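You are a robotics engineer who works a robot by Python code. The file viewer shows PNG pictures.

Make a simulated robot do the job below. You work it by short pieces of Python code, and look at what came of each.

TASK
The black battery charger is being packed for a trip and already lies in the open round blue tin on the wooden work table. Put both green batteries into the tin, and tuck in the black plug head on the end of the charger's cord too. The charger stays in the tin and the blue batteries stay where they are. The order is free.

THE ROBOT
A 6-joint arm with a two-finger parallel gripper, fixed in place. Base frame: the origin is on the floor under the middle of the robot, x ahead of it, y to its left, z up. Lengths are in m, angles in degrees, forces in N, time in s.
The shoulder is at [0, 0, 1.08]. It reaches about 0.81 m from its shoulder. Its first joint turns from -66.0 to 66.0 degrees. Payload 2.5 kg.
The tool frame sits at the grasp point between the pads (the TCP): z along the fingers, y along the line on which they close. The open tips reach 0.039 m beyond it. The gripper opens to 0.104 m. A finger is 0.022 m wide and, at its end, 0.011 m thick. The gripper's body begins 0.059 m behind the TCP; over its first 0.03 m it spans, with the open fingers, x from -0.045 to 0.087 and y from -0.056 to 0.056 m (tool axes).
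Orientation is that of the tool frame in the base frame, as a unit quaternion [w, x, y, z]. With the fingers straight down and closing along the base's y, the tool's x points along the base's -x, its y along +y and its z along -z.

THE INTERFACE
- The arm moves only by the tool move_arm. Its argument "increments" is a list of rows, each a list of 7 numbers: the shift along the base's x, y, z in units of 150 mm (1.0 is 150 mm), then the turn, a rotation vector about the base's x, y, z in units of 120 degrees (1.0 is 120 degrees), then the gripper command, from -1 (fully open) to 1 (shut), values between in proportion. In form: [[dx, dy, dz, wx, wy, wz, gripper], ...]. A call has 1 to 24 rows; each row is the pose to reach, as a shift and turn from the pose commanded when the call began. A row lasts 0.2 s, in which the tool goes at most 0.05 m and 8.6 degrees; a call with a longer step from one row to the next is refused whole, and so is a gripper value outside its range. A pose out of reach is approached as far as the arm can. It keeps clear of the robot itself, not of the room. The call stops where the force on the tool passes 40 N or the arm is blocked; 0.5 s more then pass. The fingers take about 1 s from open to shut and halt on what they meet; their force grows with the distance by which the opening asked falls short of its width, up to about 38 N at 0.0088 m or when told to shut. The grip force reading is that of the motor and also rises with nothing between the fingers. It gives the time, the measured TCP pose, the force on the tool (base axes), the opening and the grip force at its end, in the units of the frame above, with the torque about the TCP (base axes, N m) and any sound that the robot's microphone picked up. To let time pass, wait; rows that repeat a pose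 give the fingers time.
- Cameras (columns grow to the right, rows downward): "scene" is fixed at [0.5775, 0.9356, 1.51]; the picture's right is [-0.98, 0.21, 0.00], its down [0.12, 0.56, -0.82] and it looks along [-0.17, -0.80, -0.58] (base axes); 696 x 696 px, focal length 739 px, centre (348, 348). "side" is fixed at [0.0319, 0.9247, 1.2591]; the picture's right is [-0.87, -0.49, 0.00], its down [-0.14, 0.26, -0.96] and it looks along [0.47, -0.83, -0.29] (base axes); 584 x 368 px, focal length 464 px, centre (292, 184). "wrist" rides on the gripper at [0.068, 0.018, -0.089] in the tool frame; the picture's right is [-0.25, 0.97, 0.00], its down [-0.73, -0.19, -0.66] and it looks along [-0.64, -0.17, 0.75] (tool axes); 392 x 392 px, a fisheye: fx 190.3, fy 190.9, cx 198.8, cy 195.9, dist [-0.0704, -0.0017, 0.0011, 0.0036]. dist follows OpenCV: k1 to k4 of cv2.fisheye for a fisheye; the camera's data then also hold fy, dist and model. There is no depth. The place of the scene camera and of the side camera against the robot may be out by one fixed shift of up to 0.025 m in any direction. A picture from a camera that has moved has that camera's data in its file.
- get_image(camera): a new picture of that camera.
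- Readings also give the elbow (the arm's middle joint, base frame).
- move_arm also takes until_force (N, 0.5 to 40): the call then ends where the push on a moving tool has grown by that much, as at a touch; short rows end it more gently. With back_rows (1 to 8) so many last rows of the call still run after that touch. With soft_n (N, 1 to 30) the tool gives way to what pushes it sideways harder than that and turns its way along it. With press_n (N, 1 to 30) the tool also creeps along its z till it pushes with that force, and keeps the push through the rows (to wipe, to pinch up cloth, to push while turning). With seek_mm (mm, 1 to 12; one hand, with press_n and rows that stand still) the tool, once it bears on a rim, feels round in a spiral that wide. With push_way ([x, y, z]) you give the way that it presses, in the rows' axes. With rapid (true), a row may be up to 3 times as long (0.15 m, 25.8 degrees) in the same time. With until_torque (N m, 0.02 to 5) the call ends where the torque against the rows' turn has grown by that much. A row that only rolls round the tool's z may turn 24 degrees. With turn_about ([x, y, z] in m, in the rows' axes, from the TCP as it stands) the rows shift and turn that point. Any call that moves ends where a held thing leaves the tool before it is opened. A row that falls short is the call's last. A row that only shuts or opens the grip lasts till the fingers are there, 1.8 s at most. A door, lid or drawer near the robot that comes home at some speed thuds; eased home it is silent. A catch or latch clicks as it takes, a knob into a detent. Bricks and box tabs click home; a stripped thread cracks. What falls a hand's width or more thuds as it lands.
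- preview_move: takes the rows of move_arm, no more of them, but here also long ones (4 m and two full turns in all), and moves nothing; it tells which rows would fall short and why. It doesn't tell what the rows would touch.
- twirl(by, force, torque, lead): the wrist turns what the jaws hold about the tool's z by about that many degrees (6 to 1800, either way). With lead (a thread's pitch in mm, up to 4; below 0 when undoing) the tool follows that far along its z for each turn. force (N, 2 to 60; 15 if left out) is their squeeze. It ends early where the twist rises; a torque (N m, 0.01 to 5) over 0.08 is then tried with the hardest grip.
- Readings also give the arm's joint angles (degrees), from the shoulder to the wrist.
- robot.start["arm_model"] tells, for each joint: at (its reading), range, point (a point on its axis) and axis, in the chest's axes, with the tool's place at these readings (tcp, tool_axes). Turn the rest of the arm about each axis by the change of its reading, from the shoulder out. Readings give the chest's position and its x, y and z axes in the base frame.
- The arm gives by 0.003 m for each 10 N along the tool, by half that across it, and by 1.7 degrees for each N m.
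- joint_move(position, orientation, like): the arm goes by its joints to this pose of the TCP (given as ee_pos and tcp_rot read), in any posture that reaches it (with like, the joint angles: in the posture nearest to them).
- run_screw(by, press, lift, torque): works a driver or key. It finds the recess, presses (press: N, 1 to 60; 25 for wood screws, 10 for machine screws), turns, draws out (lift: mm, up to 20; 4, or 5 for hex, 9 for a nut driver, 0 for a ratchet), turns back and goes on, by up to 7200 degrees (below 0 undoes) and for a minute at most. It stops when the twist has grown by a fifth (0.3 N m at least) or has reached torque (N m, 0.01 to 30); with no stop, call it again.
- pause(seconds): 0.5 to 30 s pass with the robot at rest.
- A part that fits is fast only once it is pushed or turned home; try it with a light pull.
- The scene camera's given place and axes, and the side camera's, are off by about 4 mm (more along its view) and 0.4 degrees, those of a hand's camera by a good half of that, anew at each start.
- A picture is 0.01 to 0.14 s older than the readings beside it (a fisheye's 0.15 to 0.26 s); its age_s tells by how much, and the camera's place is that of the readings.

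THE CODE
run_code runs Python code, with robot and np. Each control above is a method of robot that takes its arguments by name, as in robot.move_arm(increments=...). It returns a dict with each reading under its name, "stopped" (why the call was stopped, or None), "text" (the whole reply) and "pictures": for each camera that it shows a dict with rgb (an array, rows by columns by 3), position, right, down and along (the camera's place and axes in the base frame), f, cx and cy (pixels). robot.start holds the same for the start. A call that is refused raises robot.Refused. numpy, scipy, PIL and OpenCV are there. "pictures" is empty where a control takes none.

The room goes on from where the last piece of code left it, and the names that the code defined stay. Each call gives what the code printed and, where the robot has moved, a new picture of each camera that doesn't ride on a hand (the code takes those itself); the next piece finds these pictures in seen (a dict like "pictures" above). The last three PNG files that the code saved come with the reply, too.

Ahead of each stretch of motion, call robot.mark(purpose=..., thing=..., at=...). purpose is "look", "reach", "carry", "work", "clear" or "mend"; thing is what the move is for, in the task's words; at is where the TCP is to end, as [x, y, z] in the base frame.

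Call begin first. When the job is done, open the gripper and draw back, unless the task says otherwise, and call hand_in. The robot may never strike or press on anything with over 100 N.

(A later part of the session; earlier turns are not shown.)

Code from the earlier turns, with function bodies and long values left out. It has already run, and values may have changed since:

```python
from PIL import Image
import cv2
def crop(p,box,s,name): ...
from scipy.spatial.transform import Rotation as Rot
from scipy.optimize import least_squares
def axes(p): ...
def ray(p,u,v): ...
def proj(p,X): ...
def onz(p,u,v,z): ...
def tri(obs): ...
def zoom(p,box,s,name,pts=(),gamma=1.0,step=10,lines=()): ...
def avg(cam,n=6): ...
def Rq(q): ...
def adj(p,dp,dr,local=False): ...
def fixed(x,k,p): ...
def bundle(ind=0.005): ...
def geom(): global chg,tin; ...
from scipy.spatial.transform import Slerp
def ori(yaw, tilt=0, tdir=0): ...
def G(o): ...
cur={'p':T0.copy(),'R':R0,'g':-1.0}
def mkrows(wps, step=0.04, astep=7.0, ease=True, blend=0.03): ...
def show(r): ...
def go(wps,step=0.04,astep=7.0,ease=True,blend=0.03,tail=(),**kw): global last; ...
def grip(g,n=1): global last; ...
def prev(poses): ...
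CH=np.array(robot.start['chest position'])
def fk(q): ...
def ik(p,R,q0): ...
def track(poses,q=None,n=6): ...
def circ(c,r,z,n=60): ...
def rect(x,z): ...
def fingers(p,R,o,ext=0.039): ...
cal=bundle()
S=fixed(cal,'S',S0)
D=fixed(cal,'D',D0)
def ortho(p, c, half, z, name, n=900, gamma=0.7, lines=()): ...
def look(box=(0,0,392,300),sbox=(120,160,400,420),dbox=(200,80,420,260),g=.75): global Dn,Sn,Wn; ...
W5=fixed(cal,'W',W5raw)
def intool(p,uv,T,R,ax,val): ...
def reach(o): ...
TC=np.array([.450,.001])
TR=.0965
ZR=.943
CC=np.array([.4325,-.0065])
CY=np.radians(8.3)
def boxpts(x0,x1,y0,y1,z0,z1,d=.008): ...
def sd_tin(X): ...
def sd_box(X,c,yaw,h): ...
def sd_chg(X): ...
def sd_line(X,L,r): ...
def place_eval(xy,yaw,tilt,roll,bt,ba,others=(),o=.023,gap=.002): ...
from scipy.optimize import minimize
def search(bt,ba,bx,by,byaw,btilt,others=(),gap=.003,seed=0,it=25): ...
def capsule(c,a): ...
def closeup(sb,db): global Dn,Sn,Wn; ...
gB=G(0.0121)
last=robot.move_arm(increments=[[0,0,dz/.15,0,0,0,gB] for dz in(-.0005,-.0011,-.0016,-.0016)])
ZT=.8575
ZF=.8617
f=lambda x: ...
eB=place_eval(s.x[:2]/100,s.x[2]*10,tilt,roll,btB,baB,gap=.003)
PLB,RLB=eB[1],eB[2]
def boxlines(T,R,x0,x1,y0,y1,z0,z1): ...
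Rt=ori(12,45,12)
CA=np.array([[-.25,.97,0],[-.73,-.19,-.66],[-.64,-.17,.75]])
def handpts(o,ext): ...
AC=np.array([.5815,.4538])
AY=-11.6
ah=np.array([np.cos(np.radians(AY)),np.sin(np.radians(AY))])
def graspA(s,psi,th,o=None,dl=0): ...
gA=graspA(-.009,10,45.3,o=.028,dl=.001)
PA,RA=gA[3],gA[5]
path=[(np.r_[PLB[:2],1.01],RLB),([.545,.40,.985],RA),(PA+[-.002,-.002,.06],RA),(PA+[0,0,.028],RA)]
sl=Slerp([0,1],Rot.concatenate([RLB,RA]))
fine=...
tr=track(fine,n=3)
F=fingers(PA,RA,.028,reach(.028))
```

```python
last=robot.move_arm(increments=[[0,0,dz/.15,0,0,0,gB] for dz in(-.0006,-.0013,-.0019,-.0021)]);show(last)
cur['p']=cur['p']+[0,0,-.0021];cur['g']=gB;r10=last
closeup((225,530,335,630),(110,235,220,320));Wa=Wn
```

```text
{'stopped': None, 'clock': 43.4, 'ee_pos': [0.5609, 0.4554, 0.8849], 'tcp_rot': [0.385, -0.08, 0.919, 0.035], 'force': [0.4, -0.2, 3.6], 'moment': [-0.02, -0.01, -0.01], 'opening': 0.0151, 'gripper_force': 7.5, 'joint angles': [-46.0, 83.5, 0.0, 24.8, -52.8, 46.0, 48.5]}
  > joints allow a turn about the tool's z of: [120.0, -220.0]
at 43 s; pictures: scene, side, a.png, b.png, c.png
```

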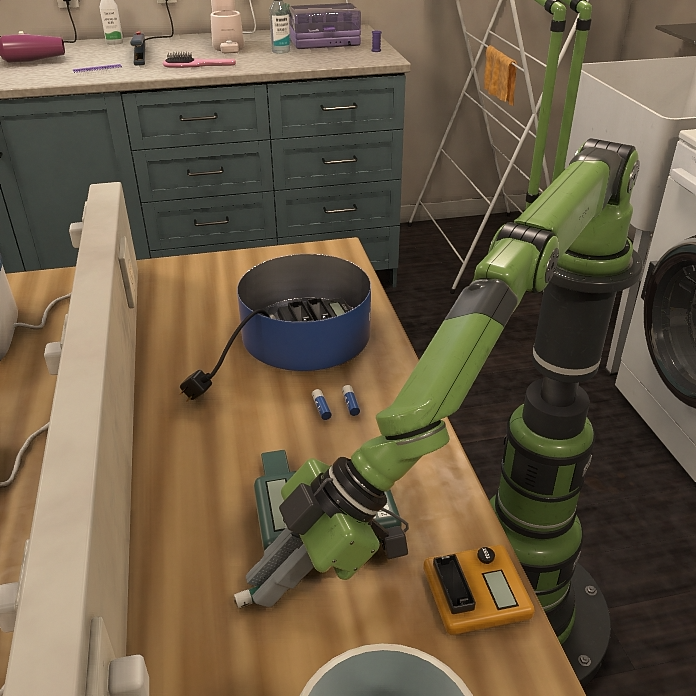

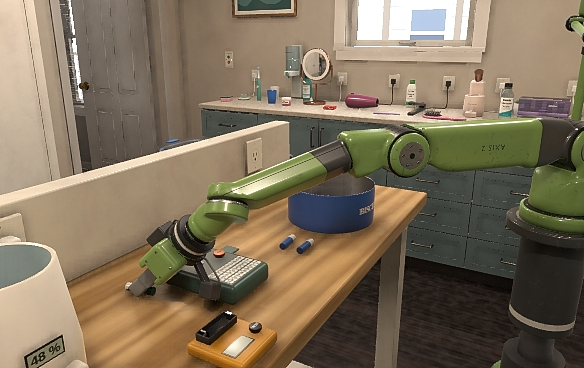

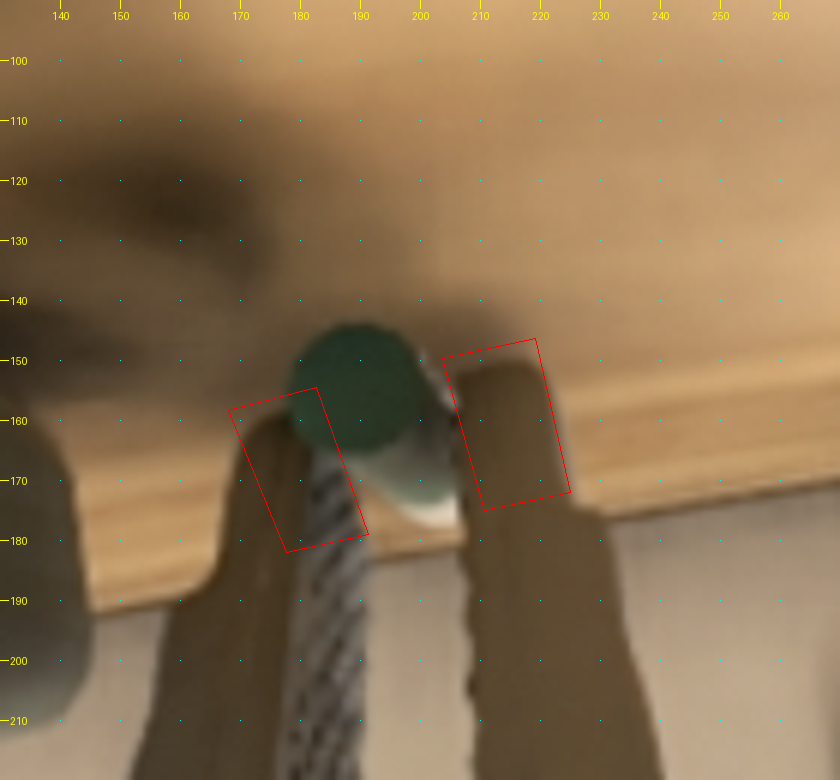

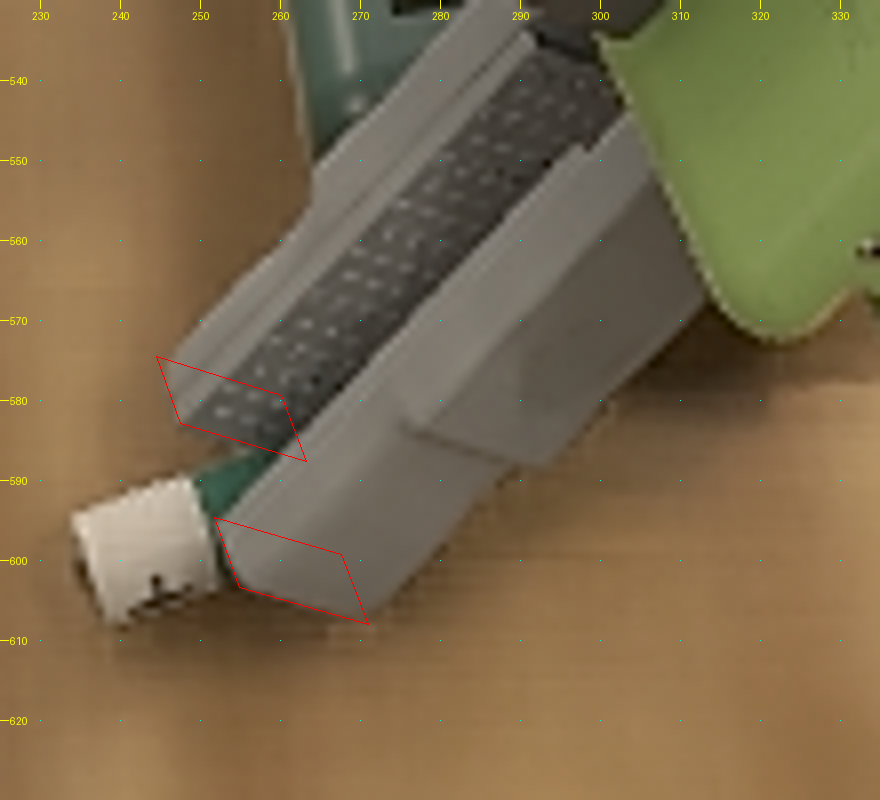

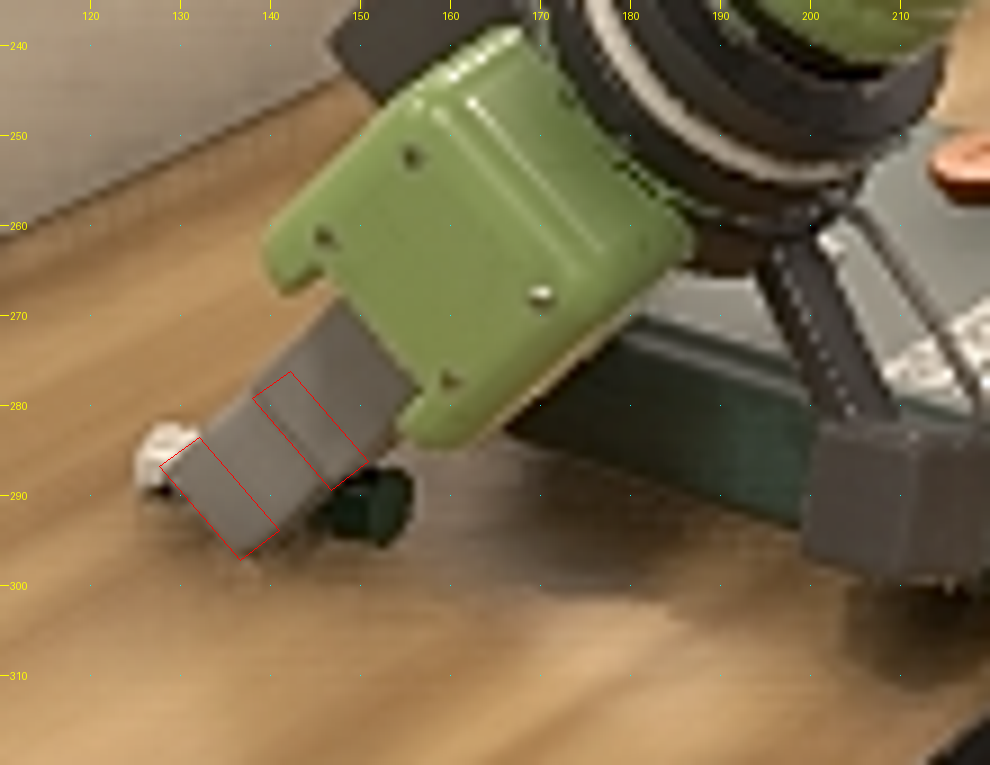

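```python
T10=np.array(r10['ee_pos']);R10=Rq(r10['tcp_rot'])
nose=onz(Sn,236.3,601,ZT+.0072);hh=np.array([np.cos(np.radians(10)),np.sin(np.radians(10)),0]);print(nose)
btA=R10.inv().apply(nose-.0245*hh-T10);print(btA);btA[1]=0;baA=R10.inv().apply(hh)
HP=handpts(.022,.027)
oth=[capsule(np.r_[eB[3][:2],ZF+.0072],np.r_[eB[4][:2],0])]
for tilt in(8,14,20):
  for roll in(-4,-10):
    f=lambda x:-place_eval(x[:2]/100,x[2]*10,tilt,roll,btA,baA,oth,gap=.001)[0].min()
    s=minimize(f,[46.5,-6.2,1],method='Nelder-Mead',options=dict(maxfev=120,initial_simplex=[[46.5,-6.2,1],[47.2,-6.2,1],[46.5,-6.6,1],[46.5,-6.2,0]]))
    e=place_eval(s.x[:2]/100,s.x[2]*10,tilt,roll,btA,baA,oth,gap=.001);print(tilt,roll,s.x,e[0],e[1],'drop',round(e[3][2]-ZF-.0072,4))
```

```text
[0.6011 0.4639 0.8647]
[0.0028 0.0013 0.026 ]
8 -4 [46.2952 -6.8065  0.8842] [0.0016 0.0016 0.0152 0.0173 0.0419 0.0233 0.0216] [ 0.4618 -0.0664  0.9096] drop 0.0147
8 -10 [45.8903 -6.924   0.7731] [0.0023 0.0023 0.014  0.018  0.0436 0.0259 0.0261] [ 0.4575 -0.0649  0.9092] drop 0.0145
14 -4 [46.4317 -6.7971  0.7305] [0.0016 0.0016 0.0139 0.0173 0.0414 0.0217 0.0204] [ 0.4605 -0.0666  0.9077] drop 0.013
14 -10 [46.1321 -6.9112  0.8298] [0.0021 0.0021 0.0133 0.0179 0.0426 0.0239 0.0235] [ 0.4571 -0.0652  0.9072] drop 0.0128
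20 -4 [46.8534 -6.7102  0.6787] [0.001  0.001  0.0122 0.0168 0.0398 0.0178 0.0175] [ 0.4621 -0.0661  0.9052] drop 0.011
20 -10 [46.9203 -6.8478  1.3003] [0.0011 0.0013 0.0118 0.0184 0.0397 0.0184 0.0175] [ 0.4621 -0.0656  0.9048] drop 0.0109
at 43 s; pictures: none, as the robot has not moved
```

```python
tilt,roll=0,-4
f=lambda x:-place_eval(x[:2]/100,x[2]*10,tilt,roll,btA,baA,oth,gap=.002)[0].min()
s=minimize(f,[45.5,-6.5,1],method='Nelder-Mead',options=dict(maxfev=150,initial_simplex=[[45.5,-6.5,1],[45,-6.5,1],[45.5,-6.7,1],[45.5,-6.5,.5]]))
eA=place_eval(s.x[:2]/100,s.x[2]*10,tilt,roll,btA,baA,oth,gap=.002);print(s.x,eA[0],eA[1])
PLA,RLA=eA[1],eA[2]
path=[(cur['p']+[-.004,-.002,.05],RA),([.54,.41,.975],RA),([.475,.06,1.025],RLA),(np.r_[PLA[:2],1.025],RLA),(np.r_[PLA[:2],.985],RLA)]
sl=Slerp([0,1],Rot.concatenate([RA,RLA]))
fine=path[:2]+[(np.array(path[1][0])*(1-u)+np.array(path[2][0])*u,sl(u)) for u in np.linspace(.2,1,5)]+path[3:]
tr=track(fine,n=3);print([q[5].round() for q,e in tr],max(e for q,e in tr))
assert min(abs(q[5]) for q,e in tr)>15
robot.mark(purpose="carry",thing="second green battery",at=[round(float(v),4) for v in PLA])
go([(cur['p']+[-.001,0,.022],RA,None)],step=0.009)
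Wb=avg('wrist',3)
dif=np.abs(cv2.Canny(Wb['rgb'][135:185,170:210],30,80).astype(float)).mean()
im=Image.new('RGB',(1200,600))
for i,w in enumerate((Wa,Wb)): im.paste(Image.fromarray(w['rgb']).crop((150,110,250,210)).resize((600,600),Image.BICUBIC),(600*i,0))
if not last['stopped'] and last['gripper_force']>6 and last['opening']>.0148:
    go([(p,R,None) for p,R in path],step=0.036,blend=0.035)
look(sbox=(160,160,400,420),dbox=(200,80,420,260))
zoom(Wn,(0,0,392,300),3,'a.png',step=20,gamma=.7,lines=[circ(TC,TR+.001,ZR),circ(TC,TR,ZF),rect(np.r_[CC,CY,.106,.082],ZF+.018),capsule(np.r_[eA[3][:2],ZF+.007],hh)])
im.save('c.png')
```

```text
[45.5 -6.5  1. ] [0.0053 0.0042 0.0207 0.0133 0.0422 0.0306 0.0254] [ 0.4574 -0.0627  0.9124]
[np.float64(47.0), np.float64(37.0), np.float64(36.0), np.float64(41.0), np.float64(50.0), np.float64(62.0), np.float64(76.0), np.float64(71.0), np.float64(63.0)] 2.414526852662539e-08
{'stopped': None, 'clock': 44.5, 'ee_pos': [0.5593, 0.4548, 0.9056], 'tcp_rot': [0.385, -0.082, 0.919, 0.036], 'force': [0.3, 0.6, -0.5], 'moment': [0.0, 0.03, 0.0], 'opening': 0.0151, 'gripper_force': 7.6, 'joint angles': [-46.0, 80.4, 0.0, 27.4, -52.4, 46.7, 47.6]}
  > joints allow a turn about the tool's z of: [120.0, -220.0]
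{'stopped': None, 'clock': 48.8, 'ee_pos': [0.4573, -0.0625, 0.9843], 'tcp_rot': [0.006, -0.086, 0.996, -0.033], 'force': [-0.3, 0.0, 0.0], 'moment': [0.0, -0.02, -0.02], 'opening': 0.0151, 'gripper_force': 7.9, 'joint angles': [6.2, 36.8, 0.0, 88.7, -21.3, 62.3, -30.1]}
  > joints allow a turn about the tool's z of: [200.0, -140.0]
at 49 s; pictures: scene, side, b.png, a.png, c.png
```

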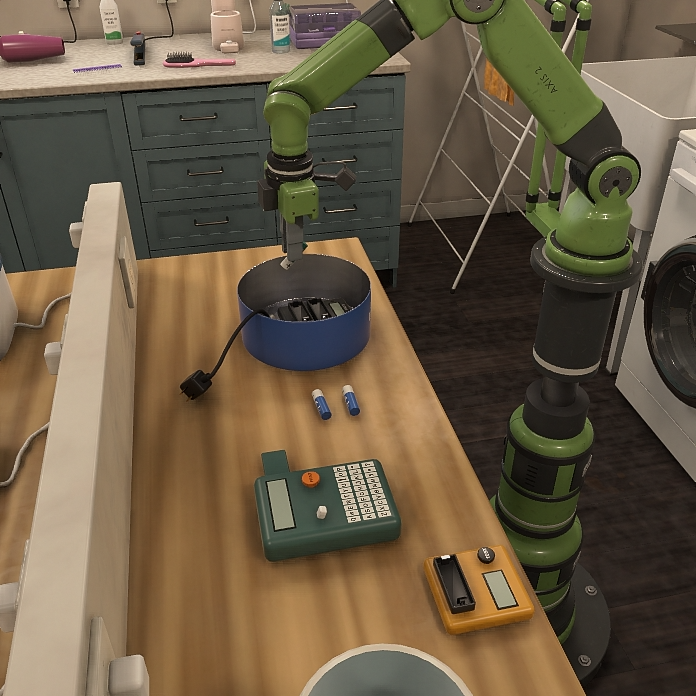

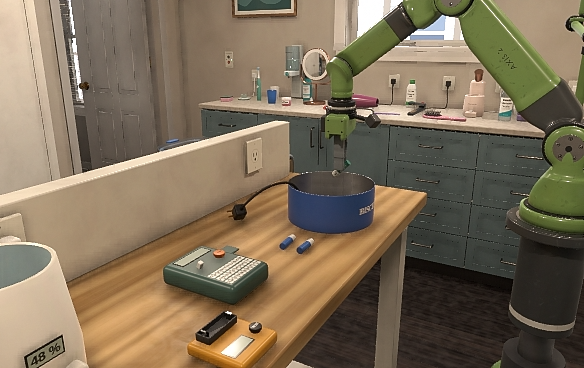

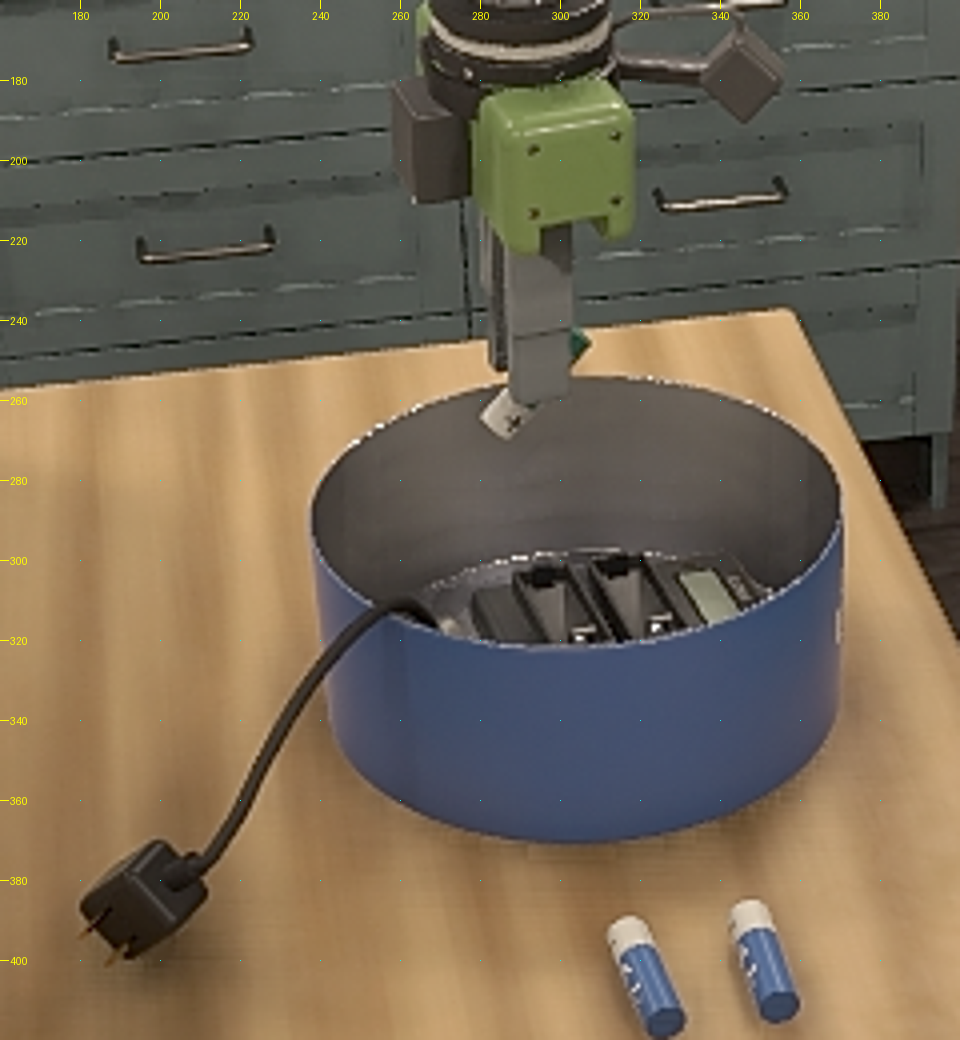

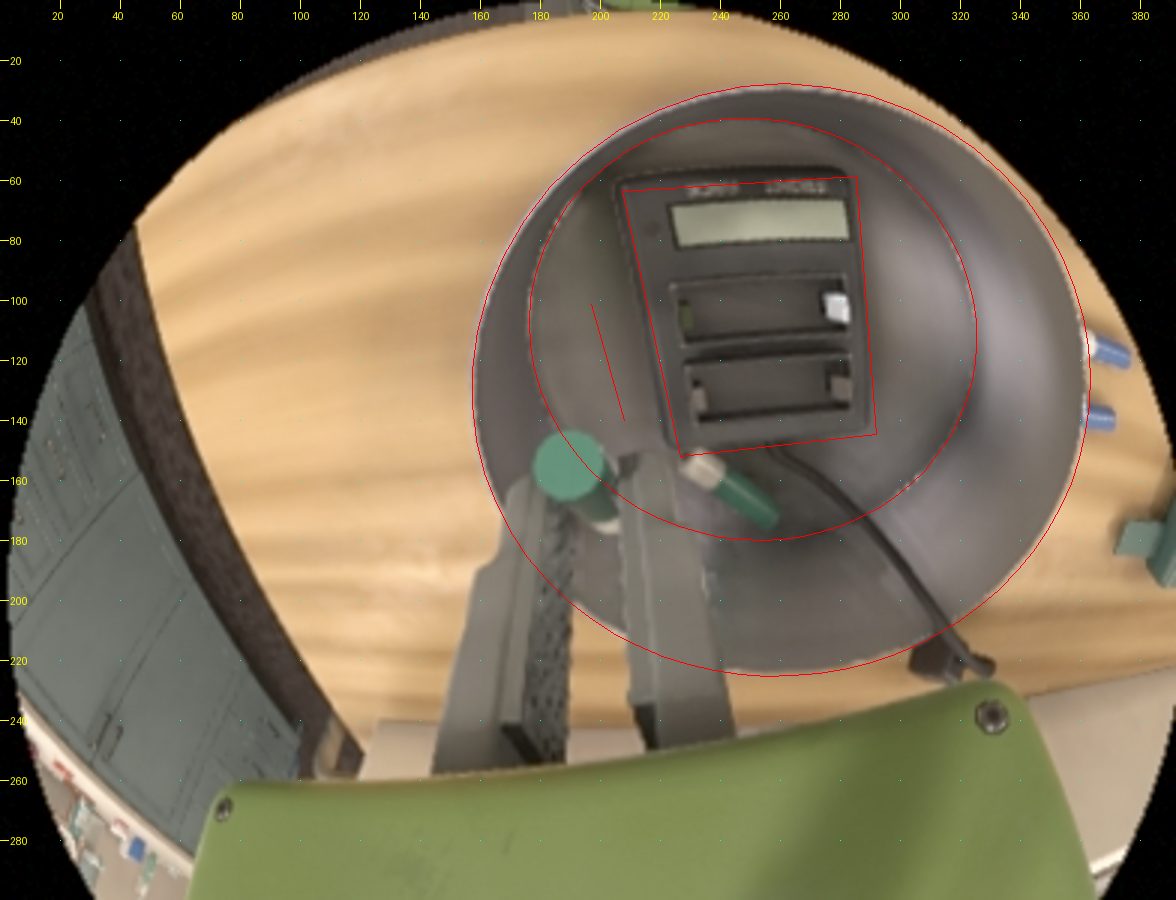

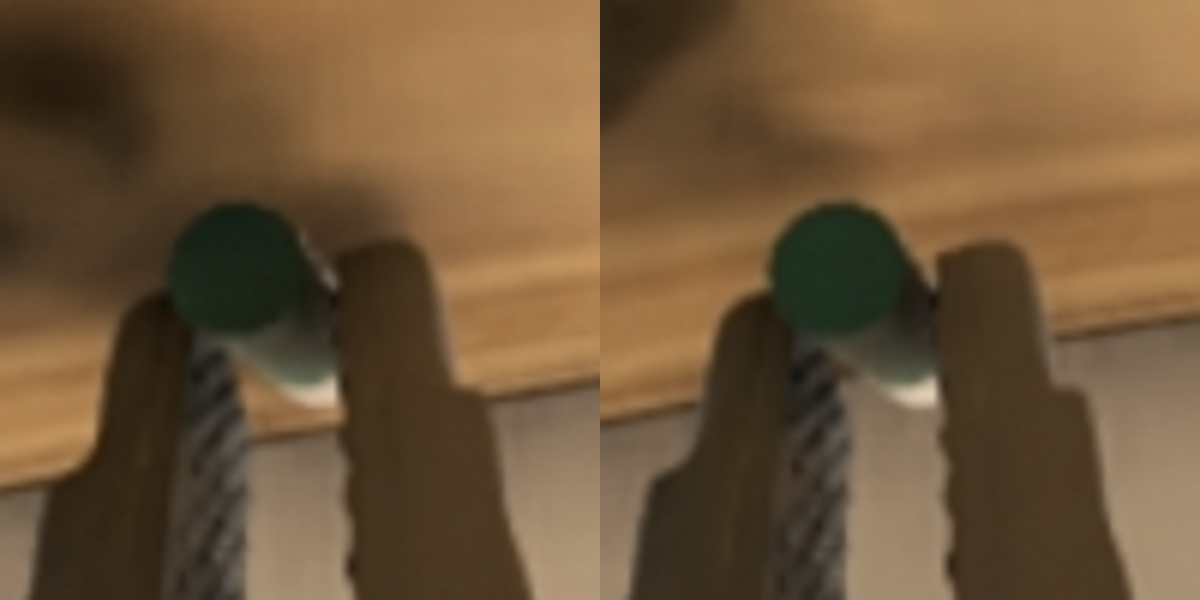

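```python
W11=Wn
PLA=PLA+[0,-.0012,0]
robot.mark(purpose="carry",thing="second green battery",at=[round(float(v),4) for v in PLA])
go([(PLA+[0,0,.009],RLA,None)],step=0.018)
if not last['stopped'] and np.linalg.norm(last['force'])<4:
    go([(PLA-[0,0,.0015],RLA,None)],step=0.004,ease=False,until_force=3)
robot.mark(purpose="clear",thing="second green battery",at=[round(float(PLA[0]),4),round(float(PLA[1]),4),1.0])
if last['ee_pos'][2]<.918: grip(G(.0215))
look(g=.6)
Sp=fixed(cal,'S',avg('scene',10));Dp=fixed(cal,'D',avg('side',10))
zoom(Sp,(170,355,226,411),18,'b.png',gamma=.5,step=5);zoom(Dp,(220,190,262,228),24,'c.png',gamma=.5,step=5)
```

```text
{'stopped': None, 'clock': 50.2, 'ee_pos': [0.4566, -0.0644, 0.9223], 'tcp_rot': [0.005, -0.086, 0.996, -0.033], 'force': [-0.4, -0.4, 0.5], 'moment': [-0.02, 0.0, 0.0], 'opening': 0.0151, 'gripper_force': 7.7, 'joint angles': [6.3, 43.2, 0.0, 91.9, -18.6, 50.8, -25.7]}
  > joints allow a turn about the tool's z of: [190.0, -140.0]
{'stopped': None, 'clock': 51.2, 'ee_pos': [0.4571, -0.0646, 0.9123], 'tcp_rot': [0.006, -0.085, 0.996, -0.033], 'force': [0.4, -0.4, -0.3], 'moment': [0.0, 0.03, 0.03], 'opening': 0.0151, 'gripper_force': 7.6, 'joint angles': [6.4, 44.4, 0.0, 92.2, -18.2, 49.0, -25.1]}
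  > joints allow a turn about the tool's z of: [190.0, -140.0]
{'stopped': None, 'clock': 51.8, 'ee_pos': [0.4571, -0.0646, 0.9122], 'tcp_rot': [0.006, -0.09, 0.995, -0.033], 'force': [0.0, 0.3, 0.0], 'moment': [-0.05, 0.01, -0.04], 'opening': 0.0214, 'gripper_force': 0.1, 'joint angles': [6.4, 44.3, 0.0, 92.3, -18.2, 49.0, -25.6]}
  > mean force: [0.01, -0.01, -0.08]
  > joints allow a turn about the tool's z of: [190.0, -140.0]
at 52 s; pictures: scene, side, a.png, b.png, c.png
```

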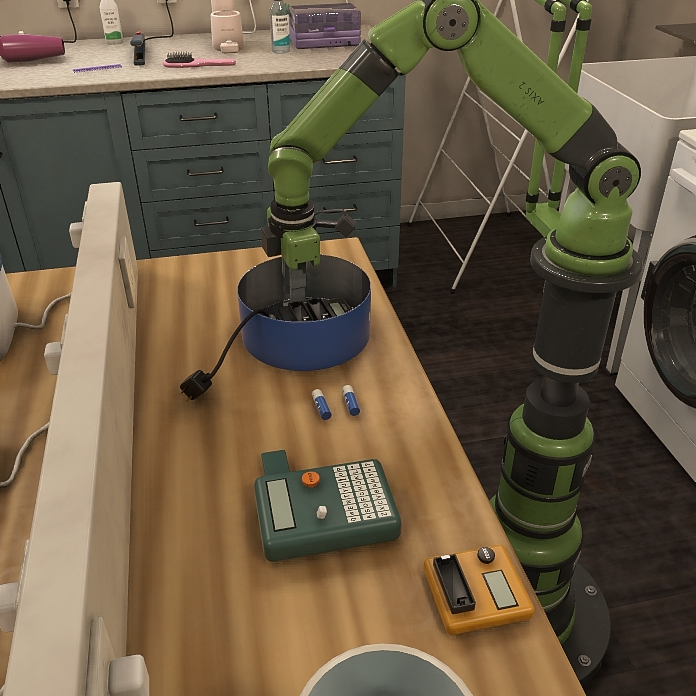

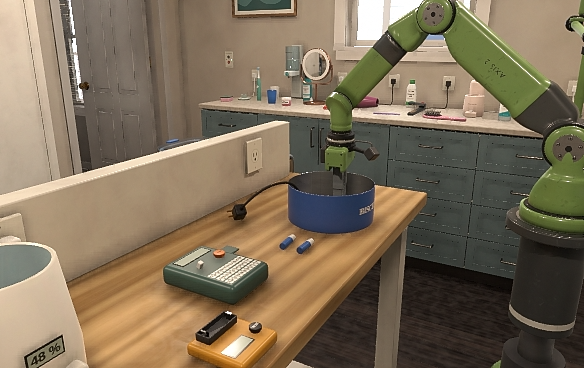

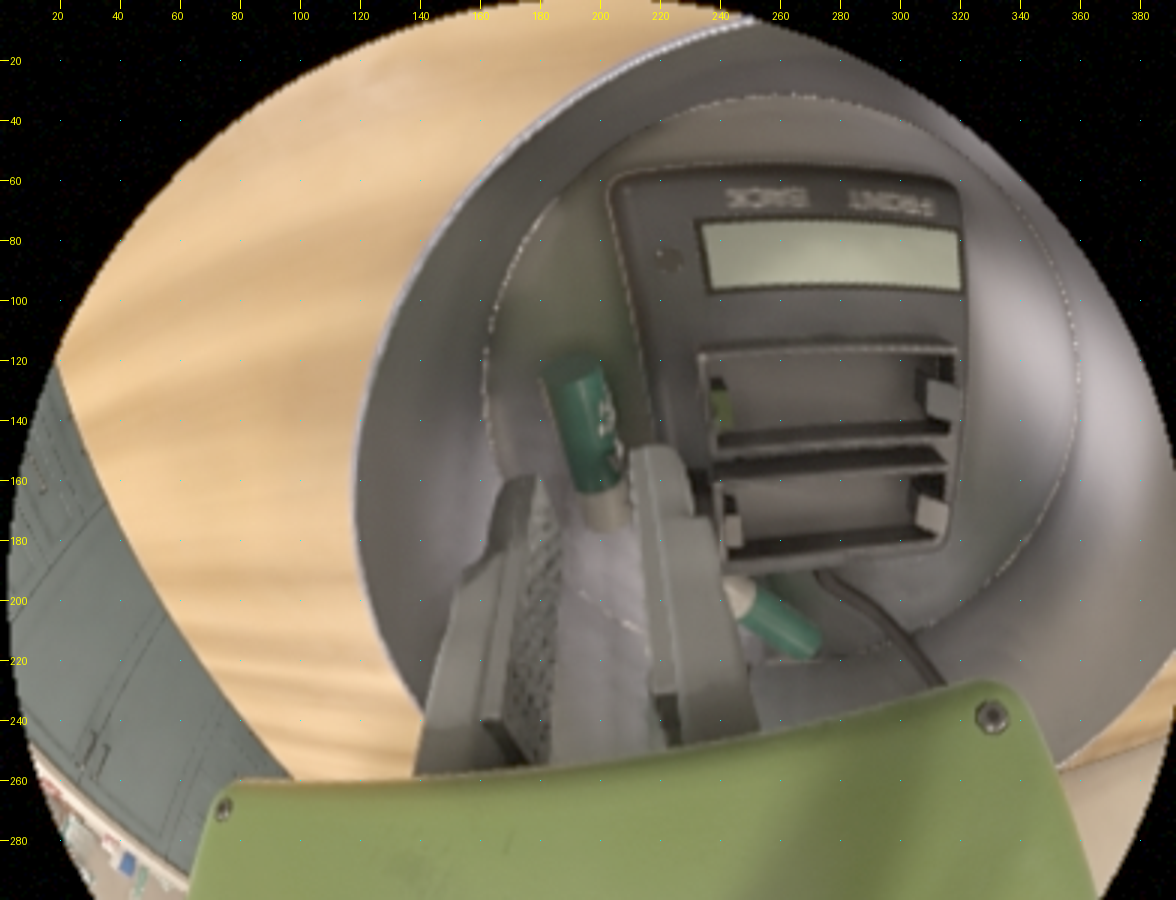

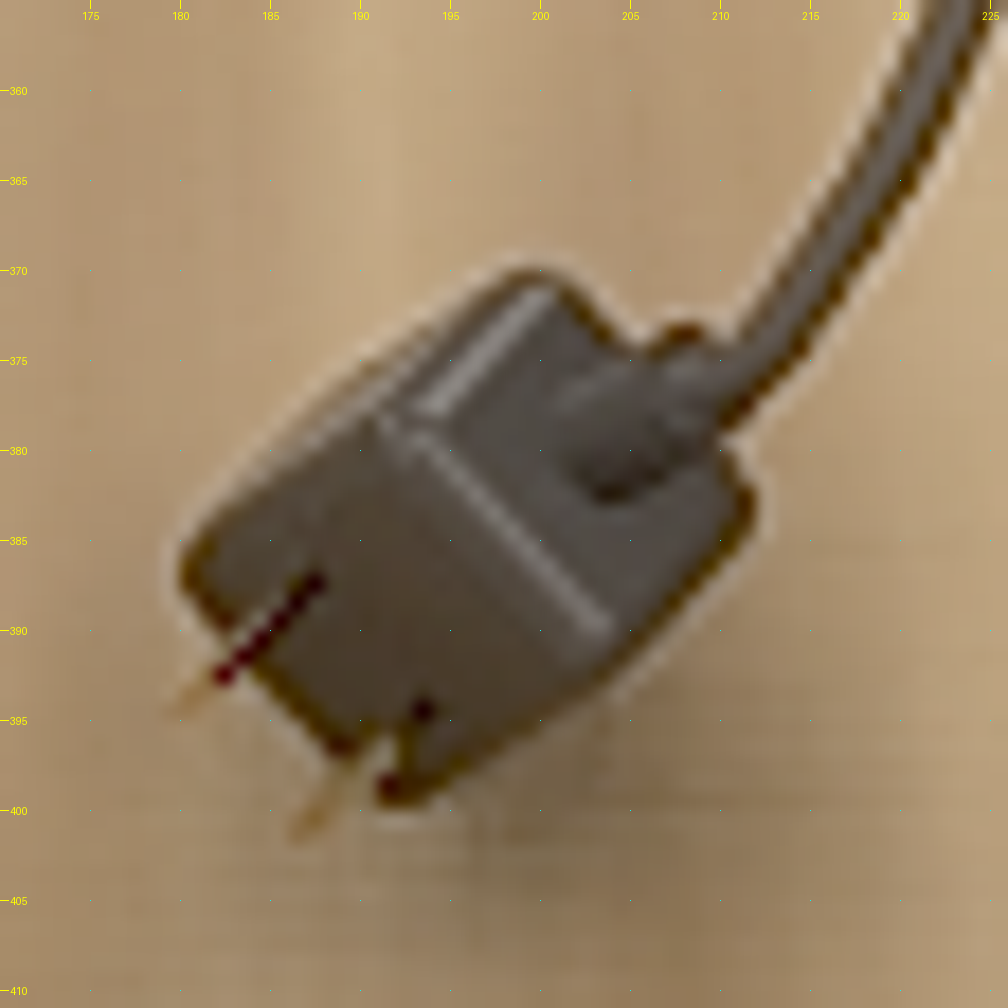

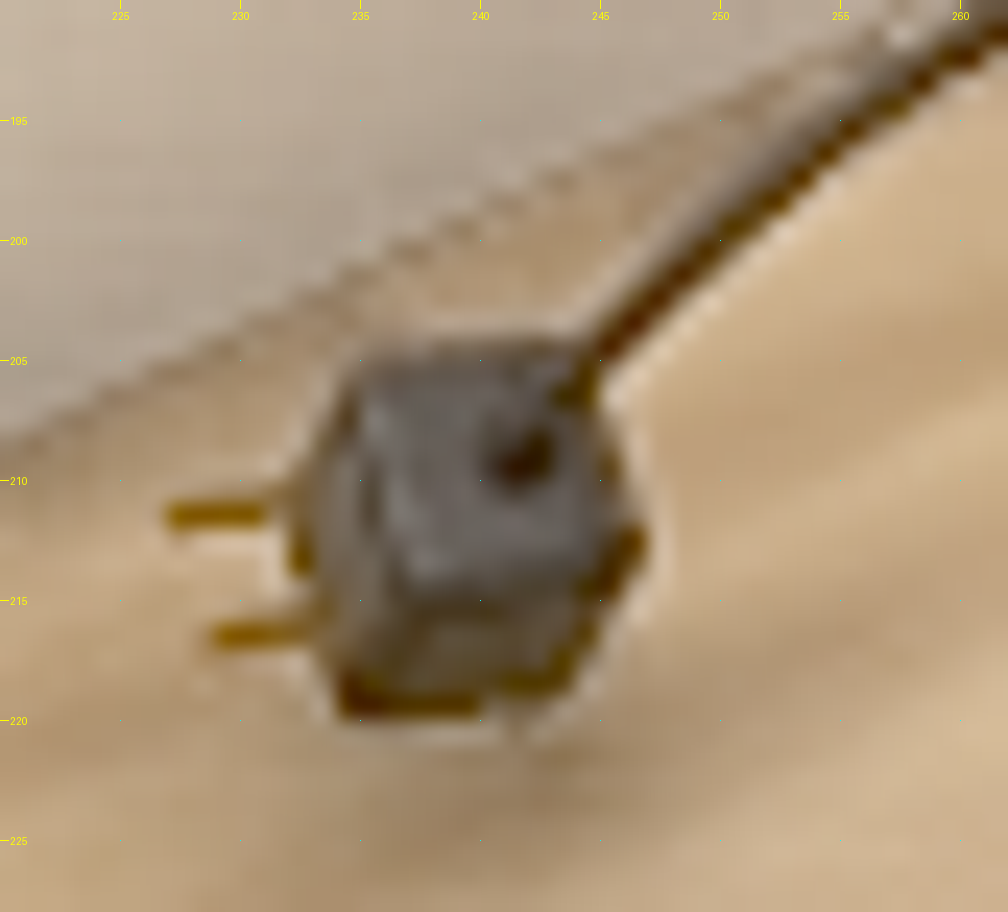

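```python
obsS={(1,-1,1):(199.7,369),(1,1,1):(191.5,378),(1,1,-1):(203.5,392.7),(1,-1,-1):(212.7,383),(-1,1,1):(179,386.5),(-1,1,-1):(191.8,401)}
obsD={(1,1,1):(235,204.5),(1,-1,1):(244.7,203.7),(1,1,-1):(237,215),(1,-1,-1):(247,214),(-1,1,-1):(234,220.3),(-1,-1,-1):(243.5,219.5),(-1,1,1):(231.8,210)}
Xc={k:tri([(Sp,*obsS[k]),(Dp,*obsD[k])])[0] for k in obsS}
a=Xc[1,1,1]-Xc[-1,1,1];n=Xc[1,1,1]-Xc[1,-1,1];w=Xc[1,1,1]-Xc[1,1,-1]
M=np.array([v/np.linalg.norm(v) for v in(a,n,w)]).T;u,_,vt=np.linalg.svd(M);M0=u@vt
def pl(x,k): return x[:3]+Rot.from_rotvec(x[3:6]).as_matrix()@M0@(np.array(k)*x[6:9]/2)
s=least_squares(lambda x:np.concatenate([proj(p,pl(x,k))-uv for p,o in((Sp,obsS),(Dp,obsD)) for k,uv in o.items()]),np.r_[.63,.13,.88,0,0,0,.035,.02,.026],x_scale=[.01]*3+[.3]*3+[.01]*3)
xp=s.x;MP=Rot.from_rotvec(xp[3:6]).as_matrix()@M0
print('centre',xp[:3],'dims',xp[6:],'res',np.abs(s.fun).max());print('a',MP[:,0],'n',MP[:,1],'w',MP[:,2])
import itertools
print('lowest',min(pl(xp,k)[2] for k in itertools.product((-1,1),repeat=3)))
print('pins',tri([(Sp,179.7,394.7),(Dp,226.7,211.5)]),tri([(Sp,186.5,401.7),(Dp,228.5,216.5)]))
def edges(x): 
    K=list(itertools.product((-1,1),repeat=3));return [[pl(x,i),pl(x,j)] for i in K for j in K if i<j and sum(a!=b for a,b in zip(i,j))==1]
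zoom(Sp,(160,295,280,415),8,'a.png',gamma=.6,lines=edges(xp));zoom(Dp,(220,170,305,228),12,'b.png',gamma=.6,lines=edges(xp))
```

```text
centre [0.6223 0.1204 0.8782] dims [0.0288 0.023  0.0258] res 0.6022580356218725
a [-0.6213  0.3698  0.6908] n [0.5621 0.8246 0.0642] w [ 0.5458 -0.4282  0.7202]
lowest 0.8582601915116798
pins (array([0.6441, 0.1391, 0.8807]), [array([ 0.1, -0.3]), array([-0.1,  0.1])]) (array([0.6365, 0.1434, 0.8713]), [array([ 0.1, -0.6]), array([-0.2,  0.3])])
at 52 s; pictures: a.png, b.png
```

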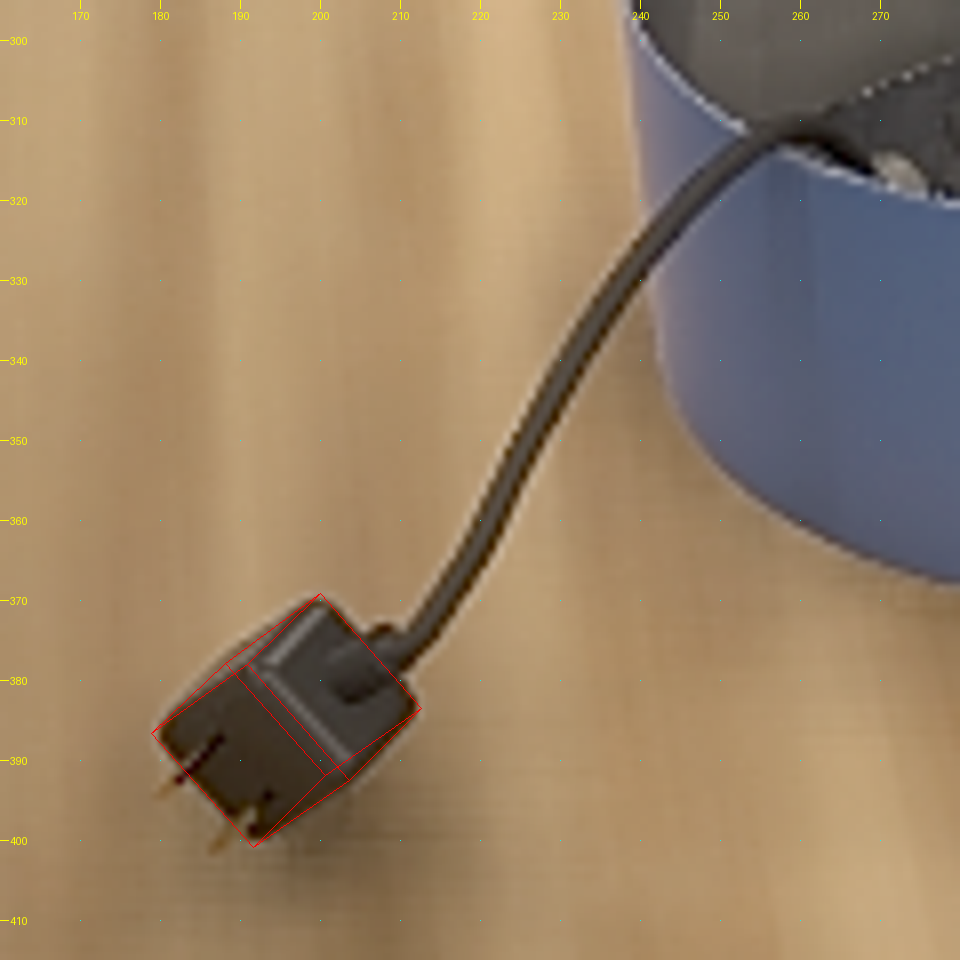

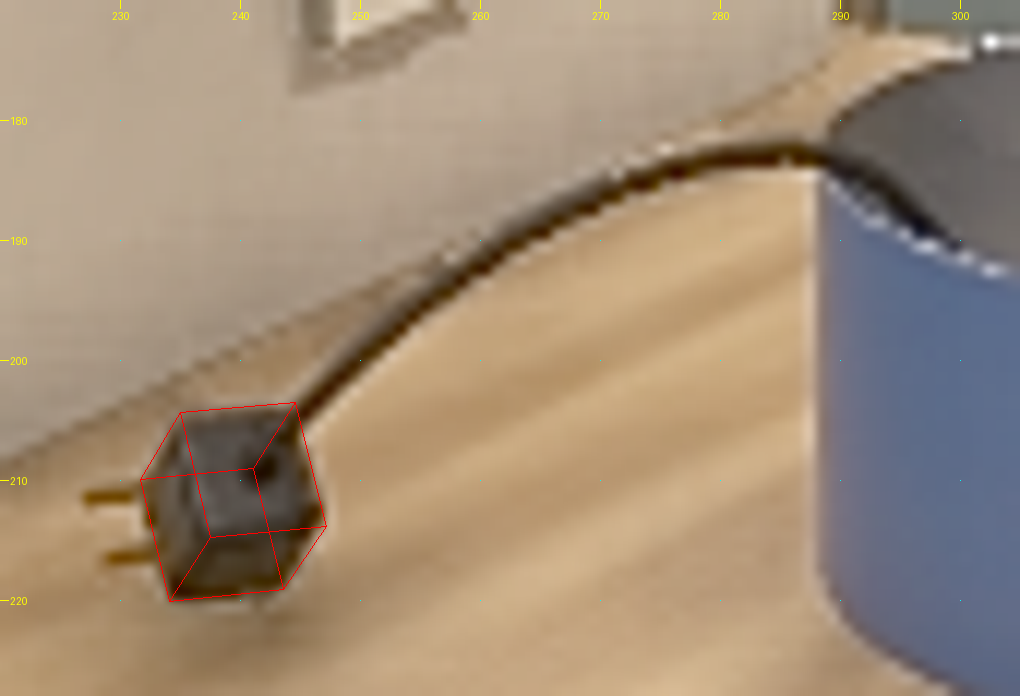

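```python
PC=xp[:3].copy();RP=ori(-124.3,27,-34.3);zP=RP.apply([0,0,1])
PP=PC+zP*(.004-reach(.044));HPp=PP-.04*zP;print(PP,HPp,RP.apply([0,1,0]))
# the cord in space, from the two fixed cameras
cS=[(207,377.5),(213,372.5),(220,361),(228,345),(236,330.5),(246,318),(256,311.5)]
cD=np.array([(242,209),(245,205),(250,200),(256,195),(262,190.5),(270,186),(277,183.5),(284,182.7),(290,183.5),(294,186),(298,189.5)])
dd=np.array([np.interp(np.linspace(0,10,200),range(11),cD[:,k]) for k in(0,1)]).T
cordO=[min((tri([(Sp,*uv),(Dp,*d)]) for d in dd),key=lambda t:np.abs(t[1]).sum())[0] for uv in cS];print(np.array(cordO))
Hh=handpts(.046,reach(.044))
for p in(PP,HPp,PP-.09*zP):
    H=p+RP.apply(Hh);print('tin',sd_tin(H).min(),'cord',sd_line(H,cordO,.003).min(),'table',H[:,2].min()-ZT,'wall',.708-H[:,0].max())
path=[(np.r_[PLA[:2],1.0],RLA,None),([.53,.04,1.035],ori(-55,13,-20),G(.035)),(PP-.115*zP,RP,G(.044)),(HPp,RP,G(.044))]
for q,e in track([(p,R) for p,R,g in path]+[(PP,RP)],n=5): print(q.round(0),round(e,4))
print(len(mkrows(path,.045,8.0)[0]))
```

```text
[0.6124 0.1272 0.9018] [0.5974 0.1374 0.9374] [ 0.7361 -0.5021  0.454 ]
[[0.606  0.1279 0.8943]
 [0.5972 0.1312 0.9037]
 [0.5863 0.1253 0.9164]
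 [0.573  0.1103 0.9302]
 [0.56   0.0939 0.9406]
 [0.5438 0.0735 0.9457]
 [0.5283 0.0557 0.9429]]
tin 0.054335979663296397 cord 0.007802734932269744 table 0.0012818830546933446 wall 0.0522098030898982
tin 0.06735307305409281 cord 0.007812139086028677 table 0.03692214402222804 wall 0.06721143419198294
tin 0.08670486322893206 cord 0.03357782159129943 table 0.08147247023164639 wall 0.08596347306958896
[  6.  36.   0.  87. -23.  66. -32.] 0.0
[ -7.  39.   0.  74. -25.  65.  47.] 0.0
[-23.  51.   0.  61. -45.  65. 143.] 0.0
[-20.  60.   0.  57. -44.  59. 145.] 0.0
[-19.  66.   0.  52. -44.  57. 145.] 0.0
22
at 52 s; pictures: none, as the robot has not moved
```

```python
robot.mark(purpose="reach",thing="black plug head",at=[round(float(v),4) for v in PP])
go(path,step=.045,astep=8.0,blend=.03)
look(sbox=(140,220,320,420),dbox=(200,100,340,240),g=.65)
F=fingers(PP,RP,.046,reach(.044))
zoom(Wn,(60,20,340,260),4,'a.png',step=20,gamma=.6,lines=F+edges(xp))
```

```text
{'stopped': None, 'clock': 56.7, 'ee_pos': [0.5976, 0.1366, 0.9382], 'tcp_rot': [0.207, 0.86, 0.454, 0.106], 'force': [-0.2, -0.1, 0.4], 'moment': [-0.01, -0.01, 0.0], 'opening': 0.0453, 'gripper_force': 0.0, 'joint angles': [-20.1, 60.0, 0.0, 56.8, -44.5, 59.3, 144.6]}
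  > joints allow a turn about the tool's z of: [20.0, -310.0]
at 57 s; pictures: scene, side, b.png, c.png, a.png
```

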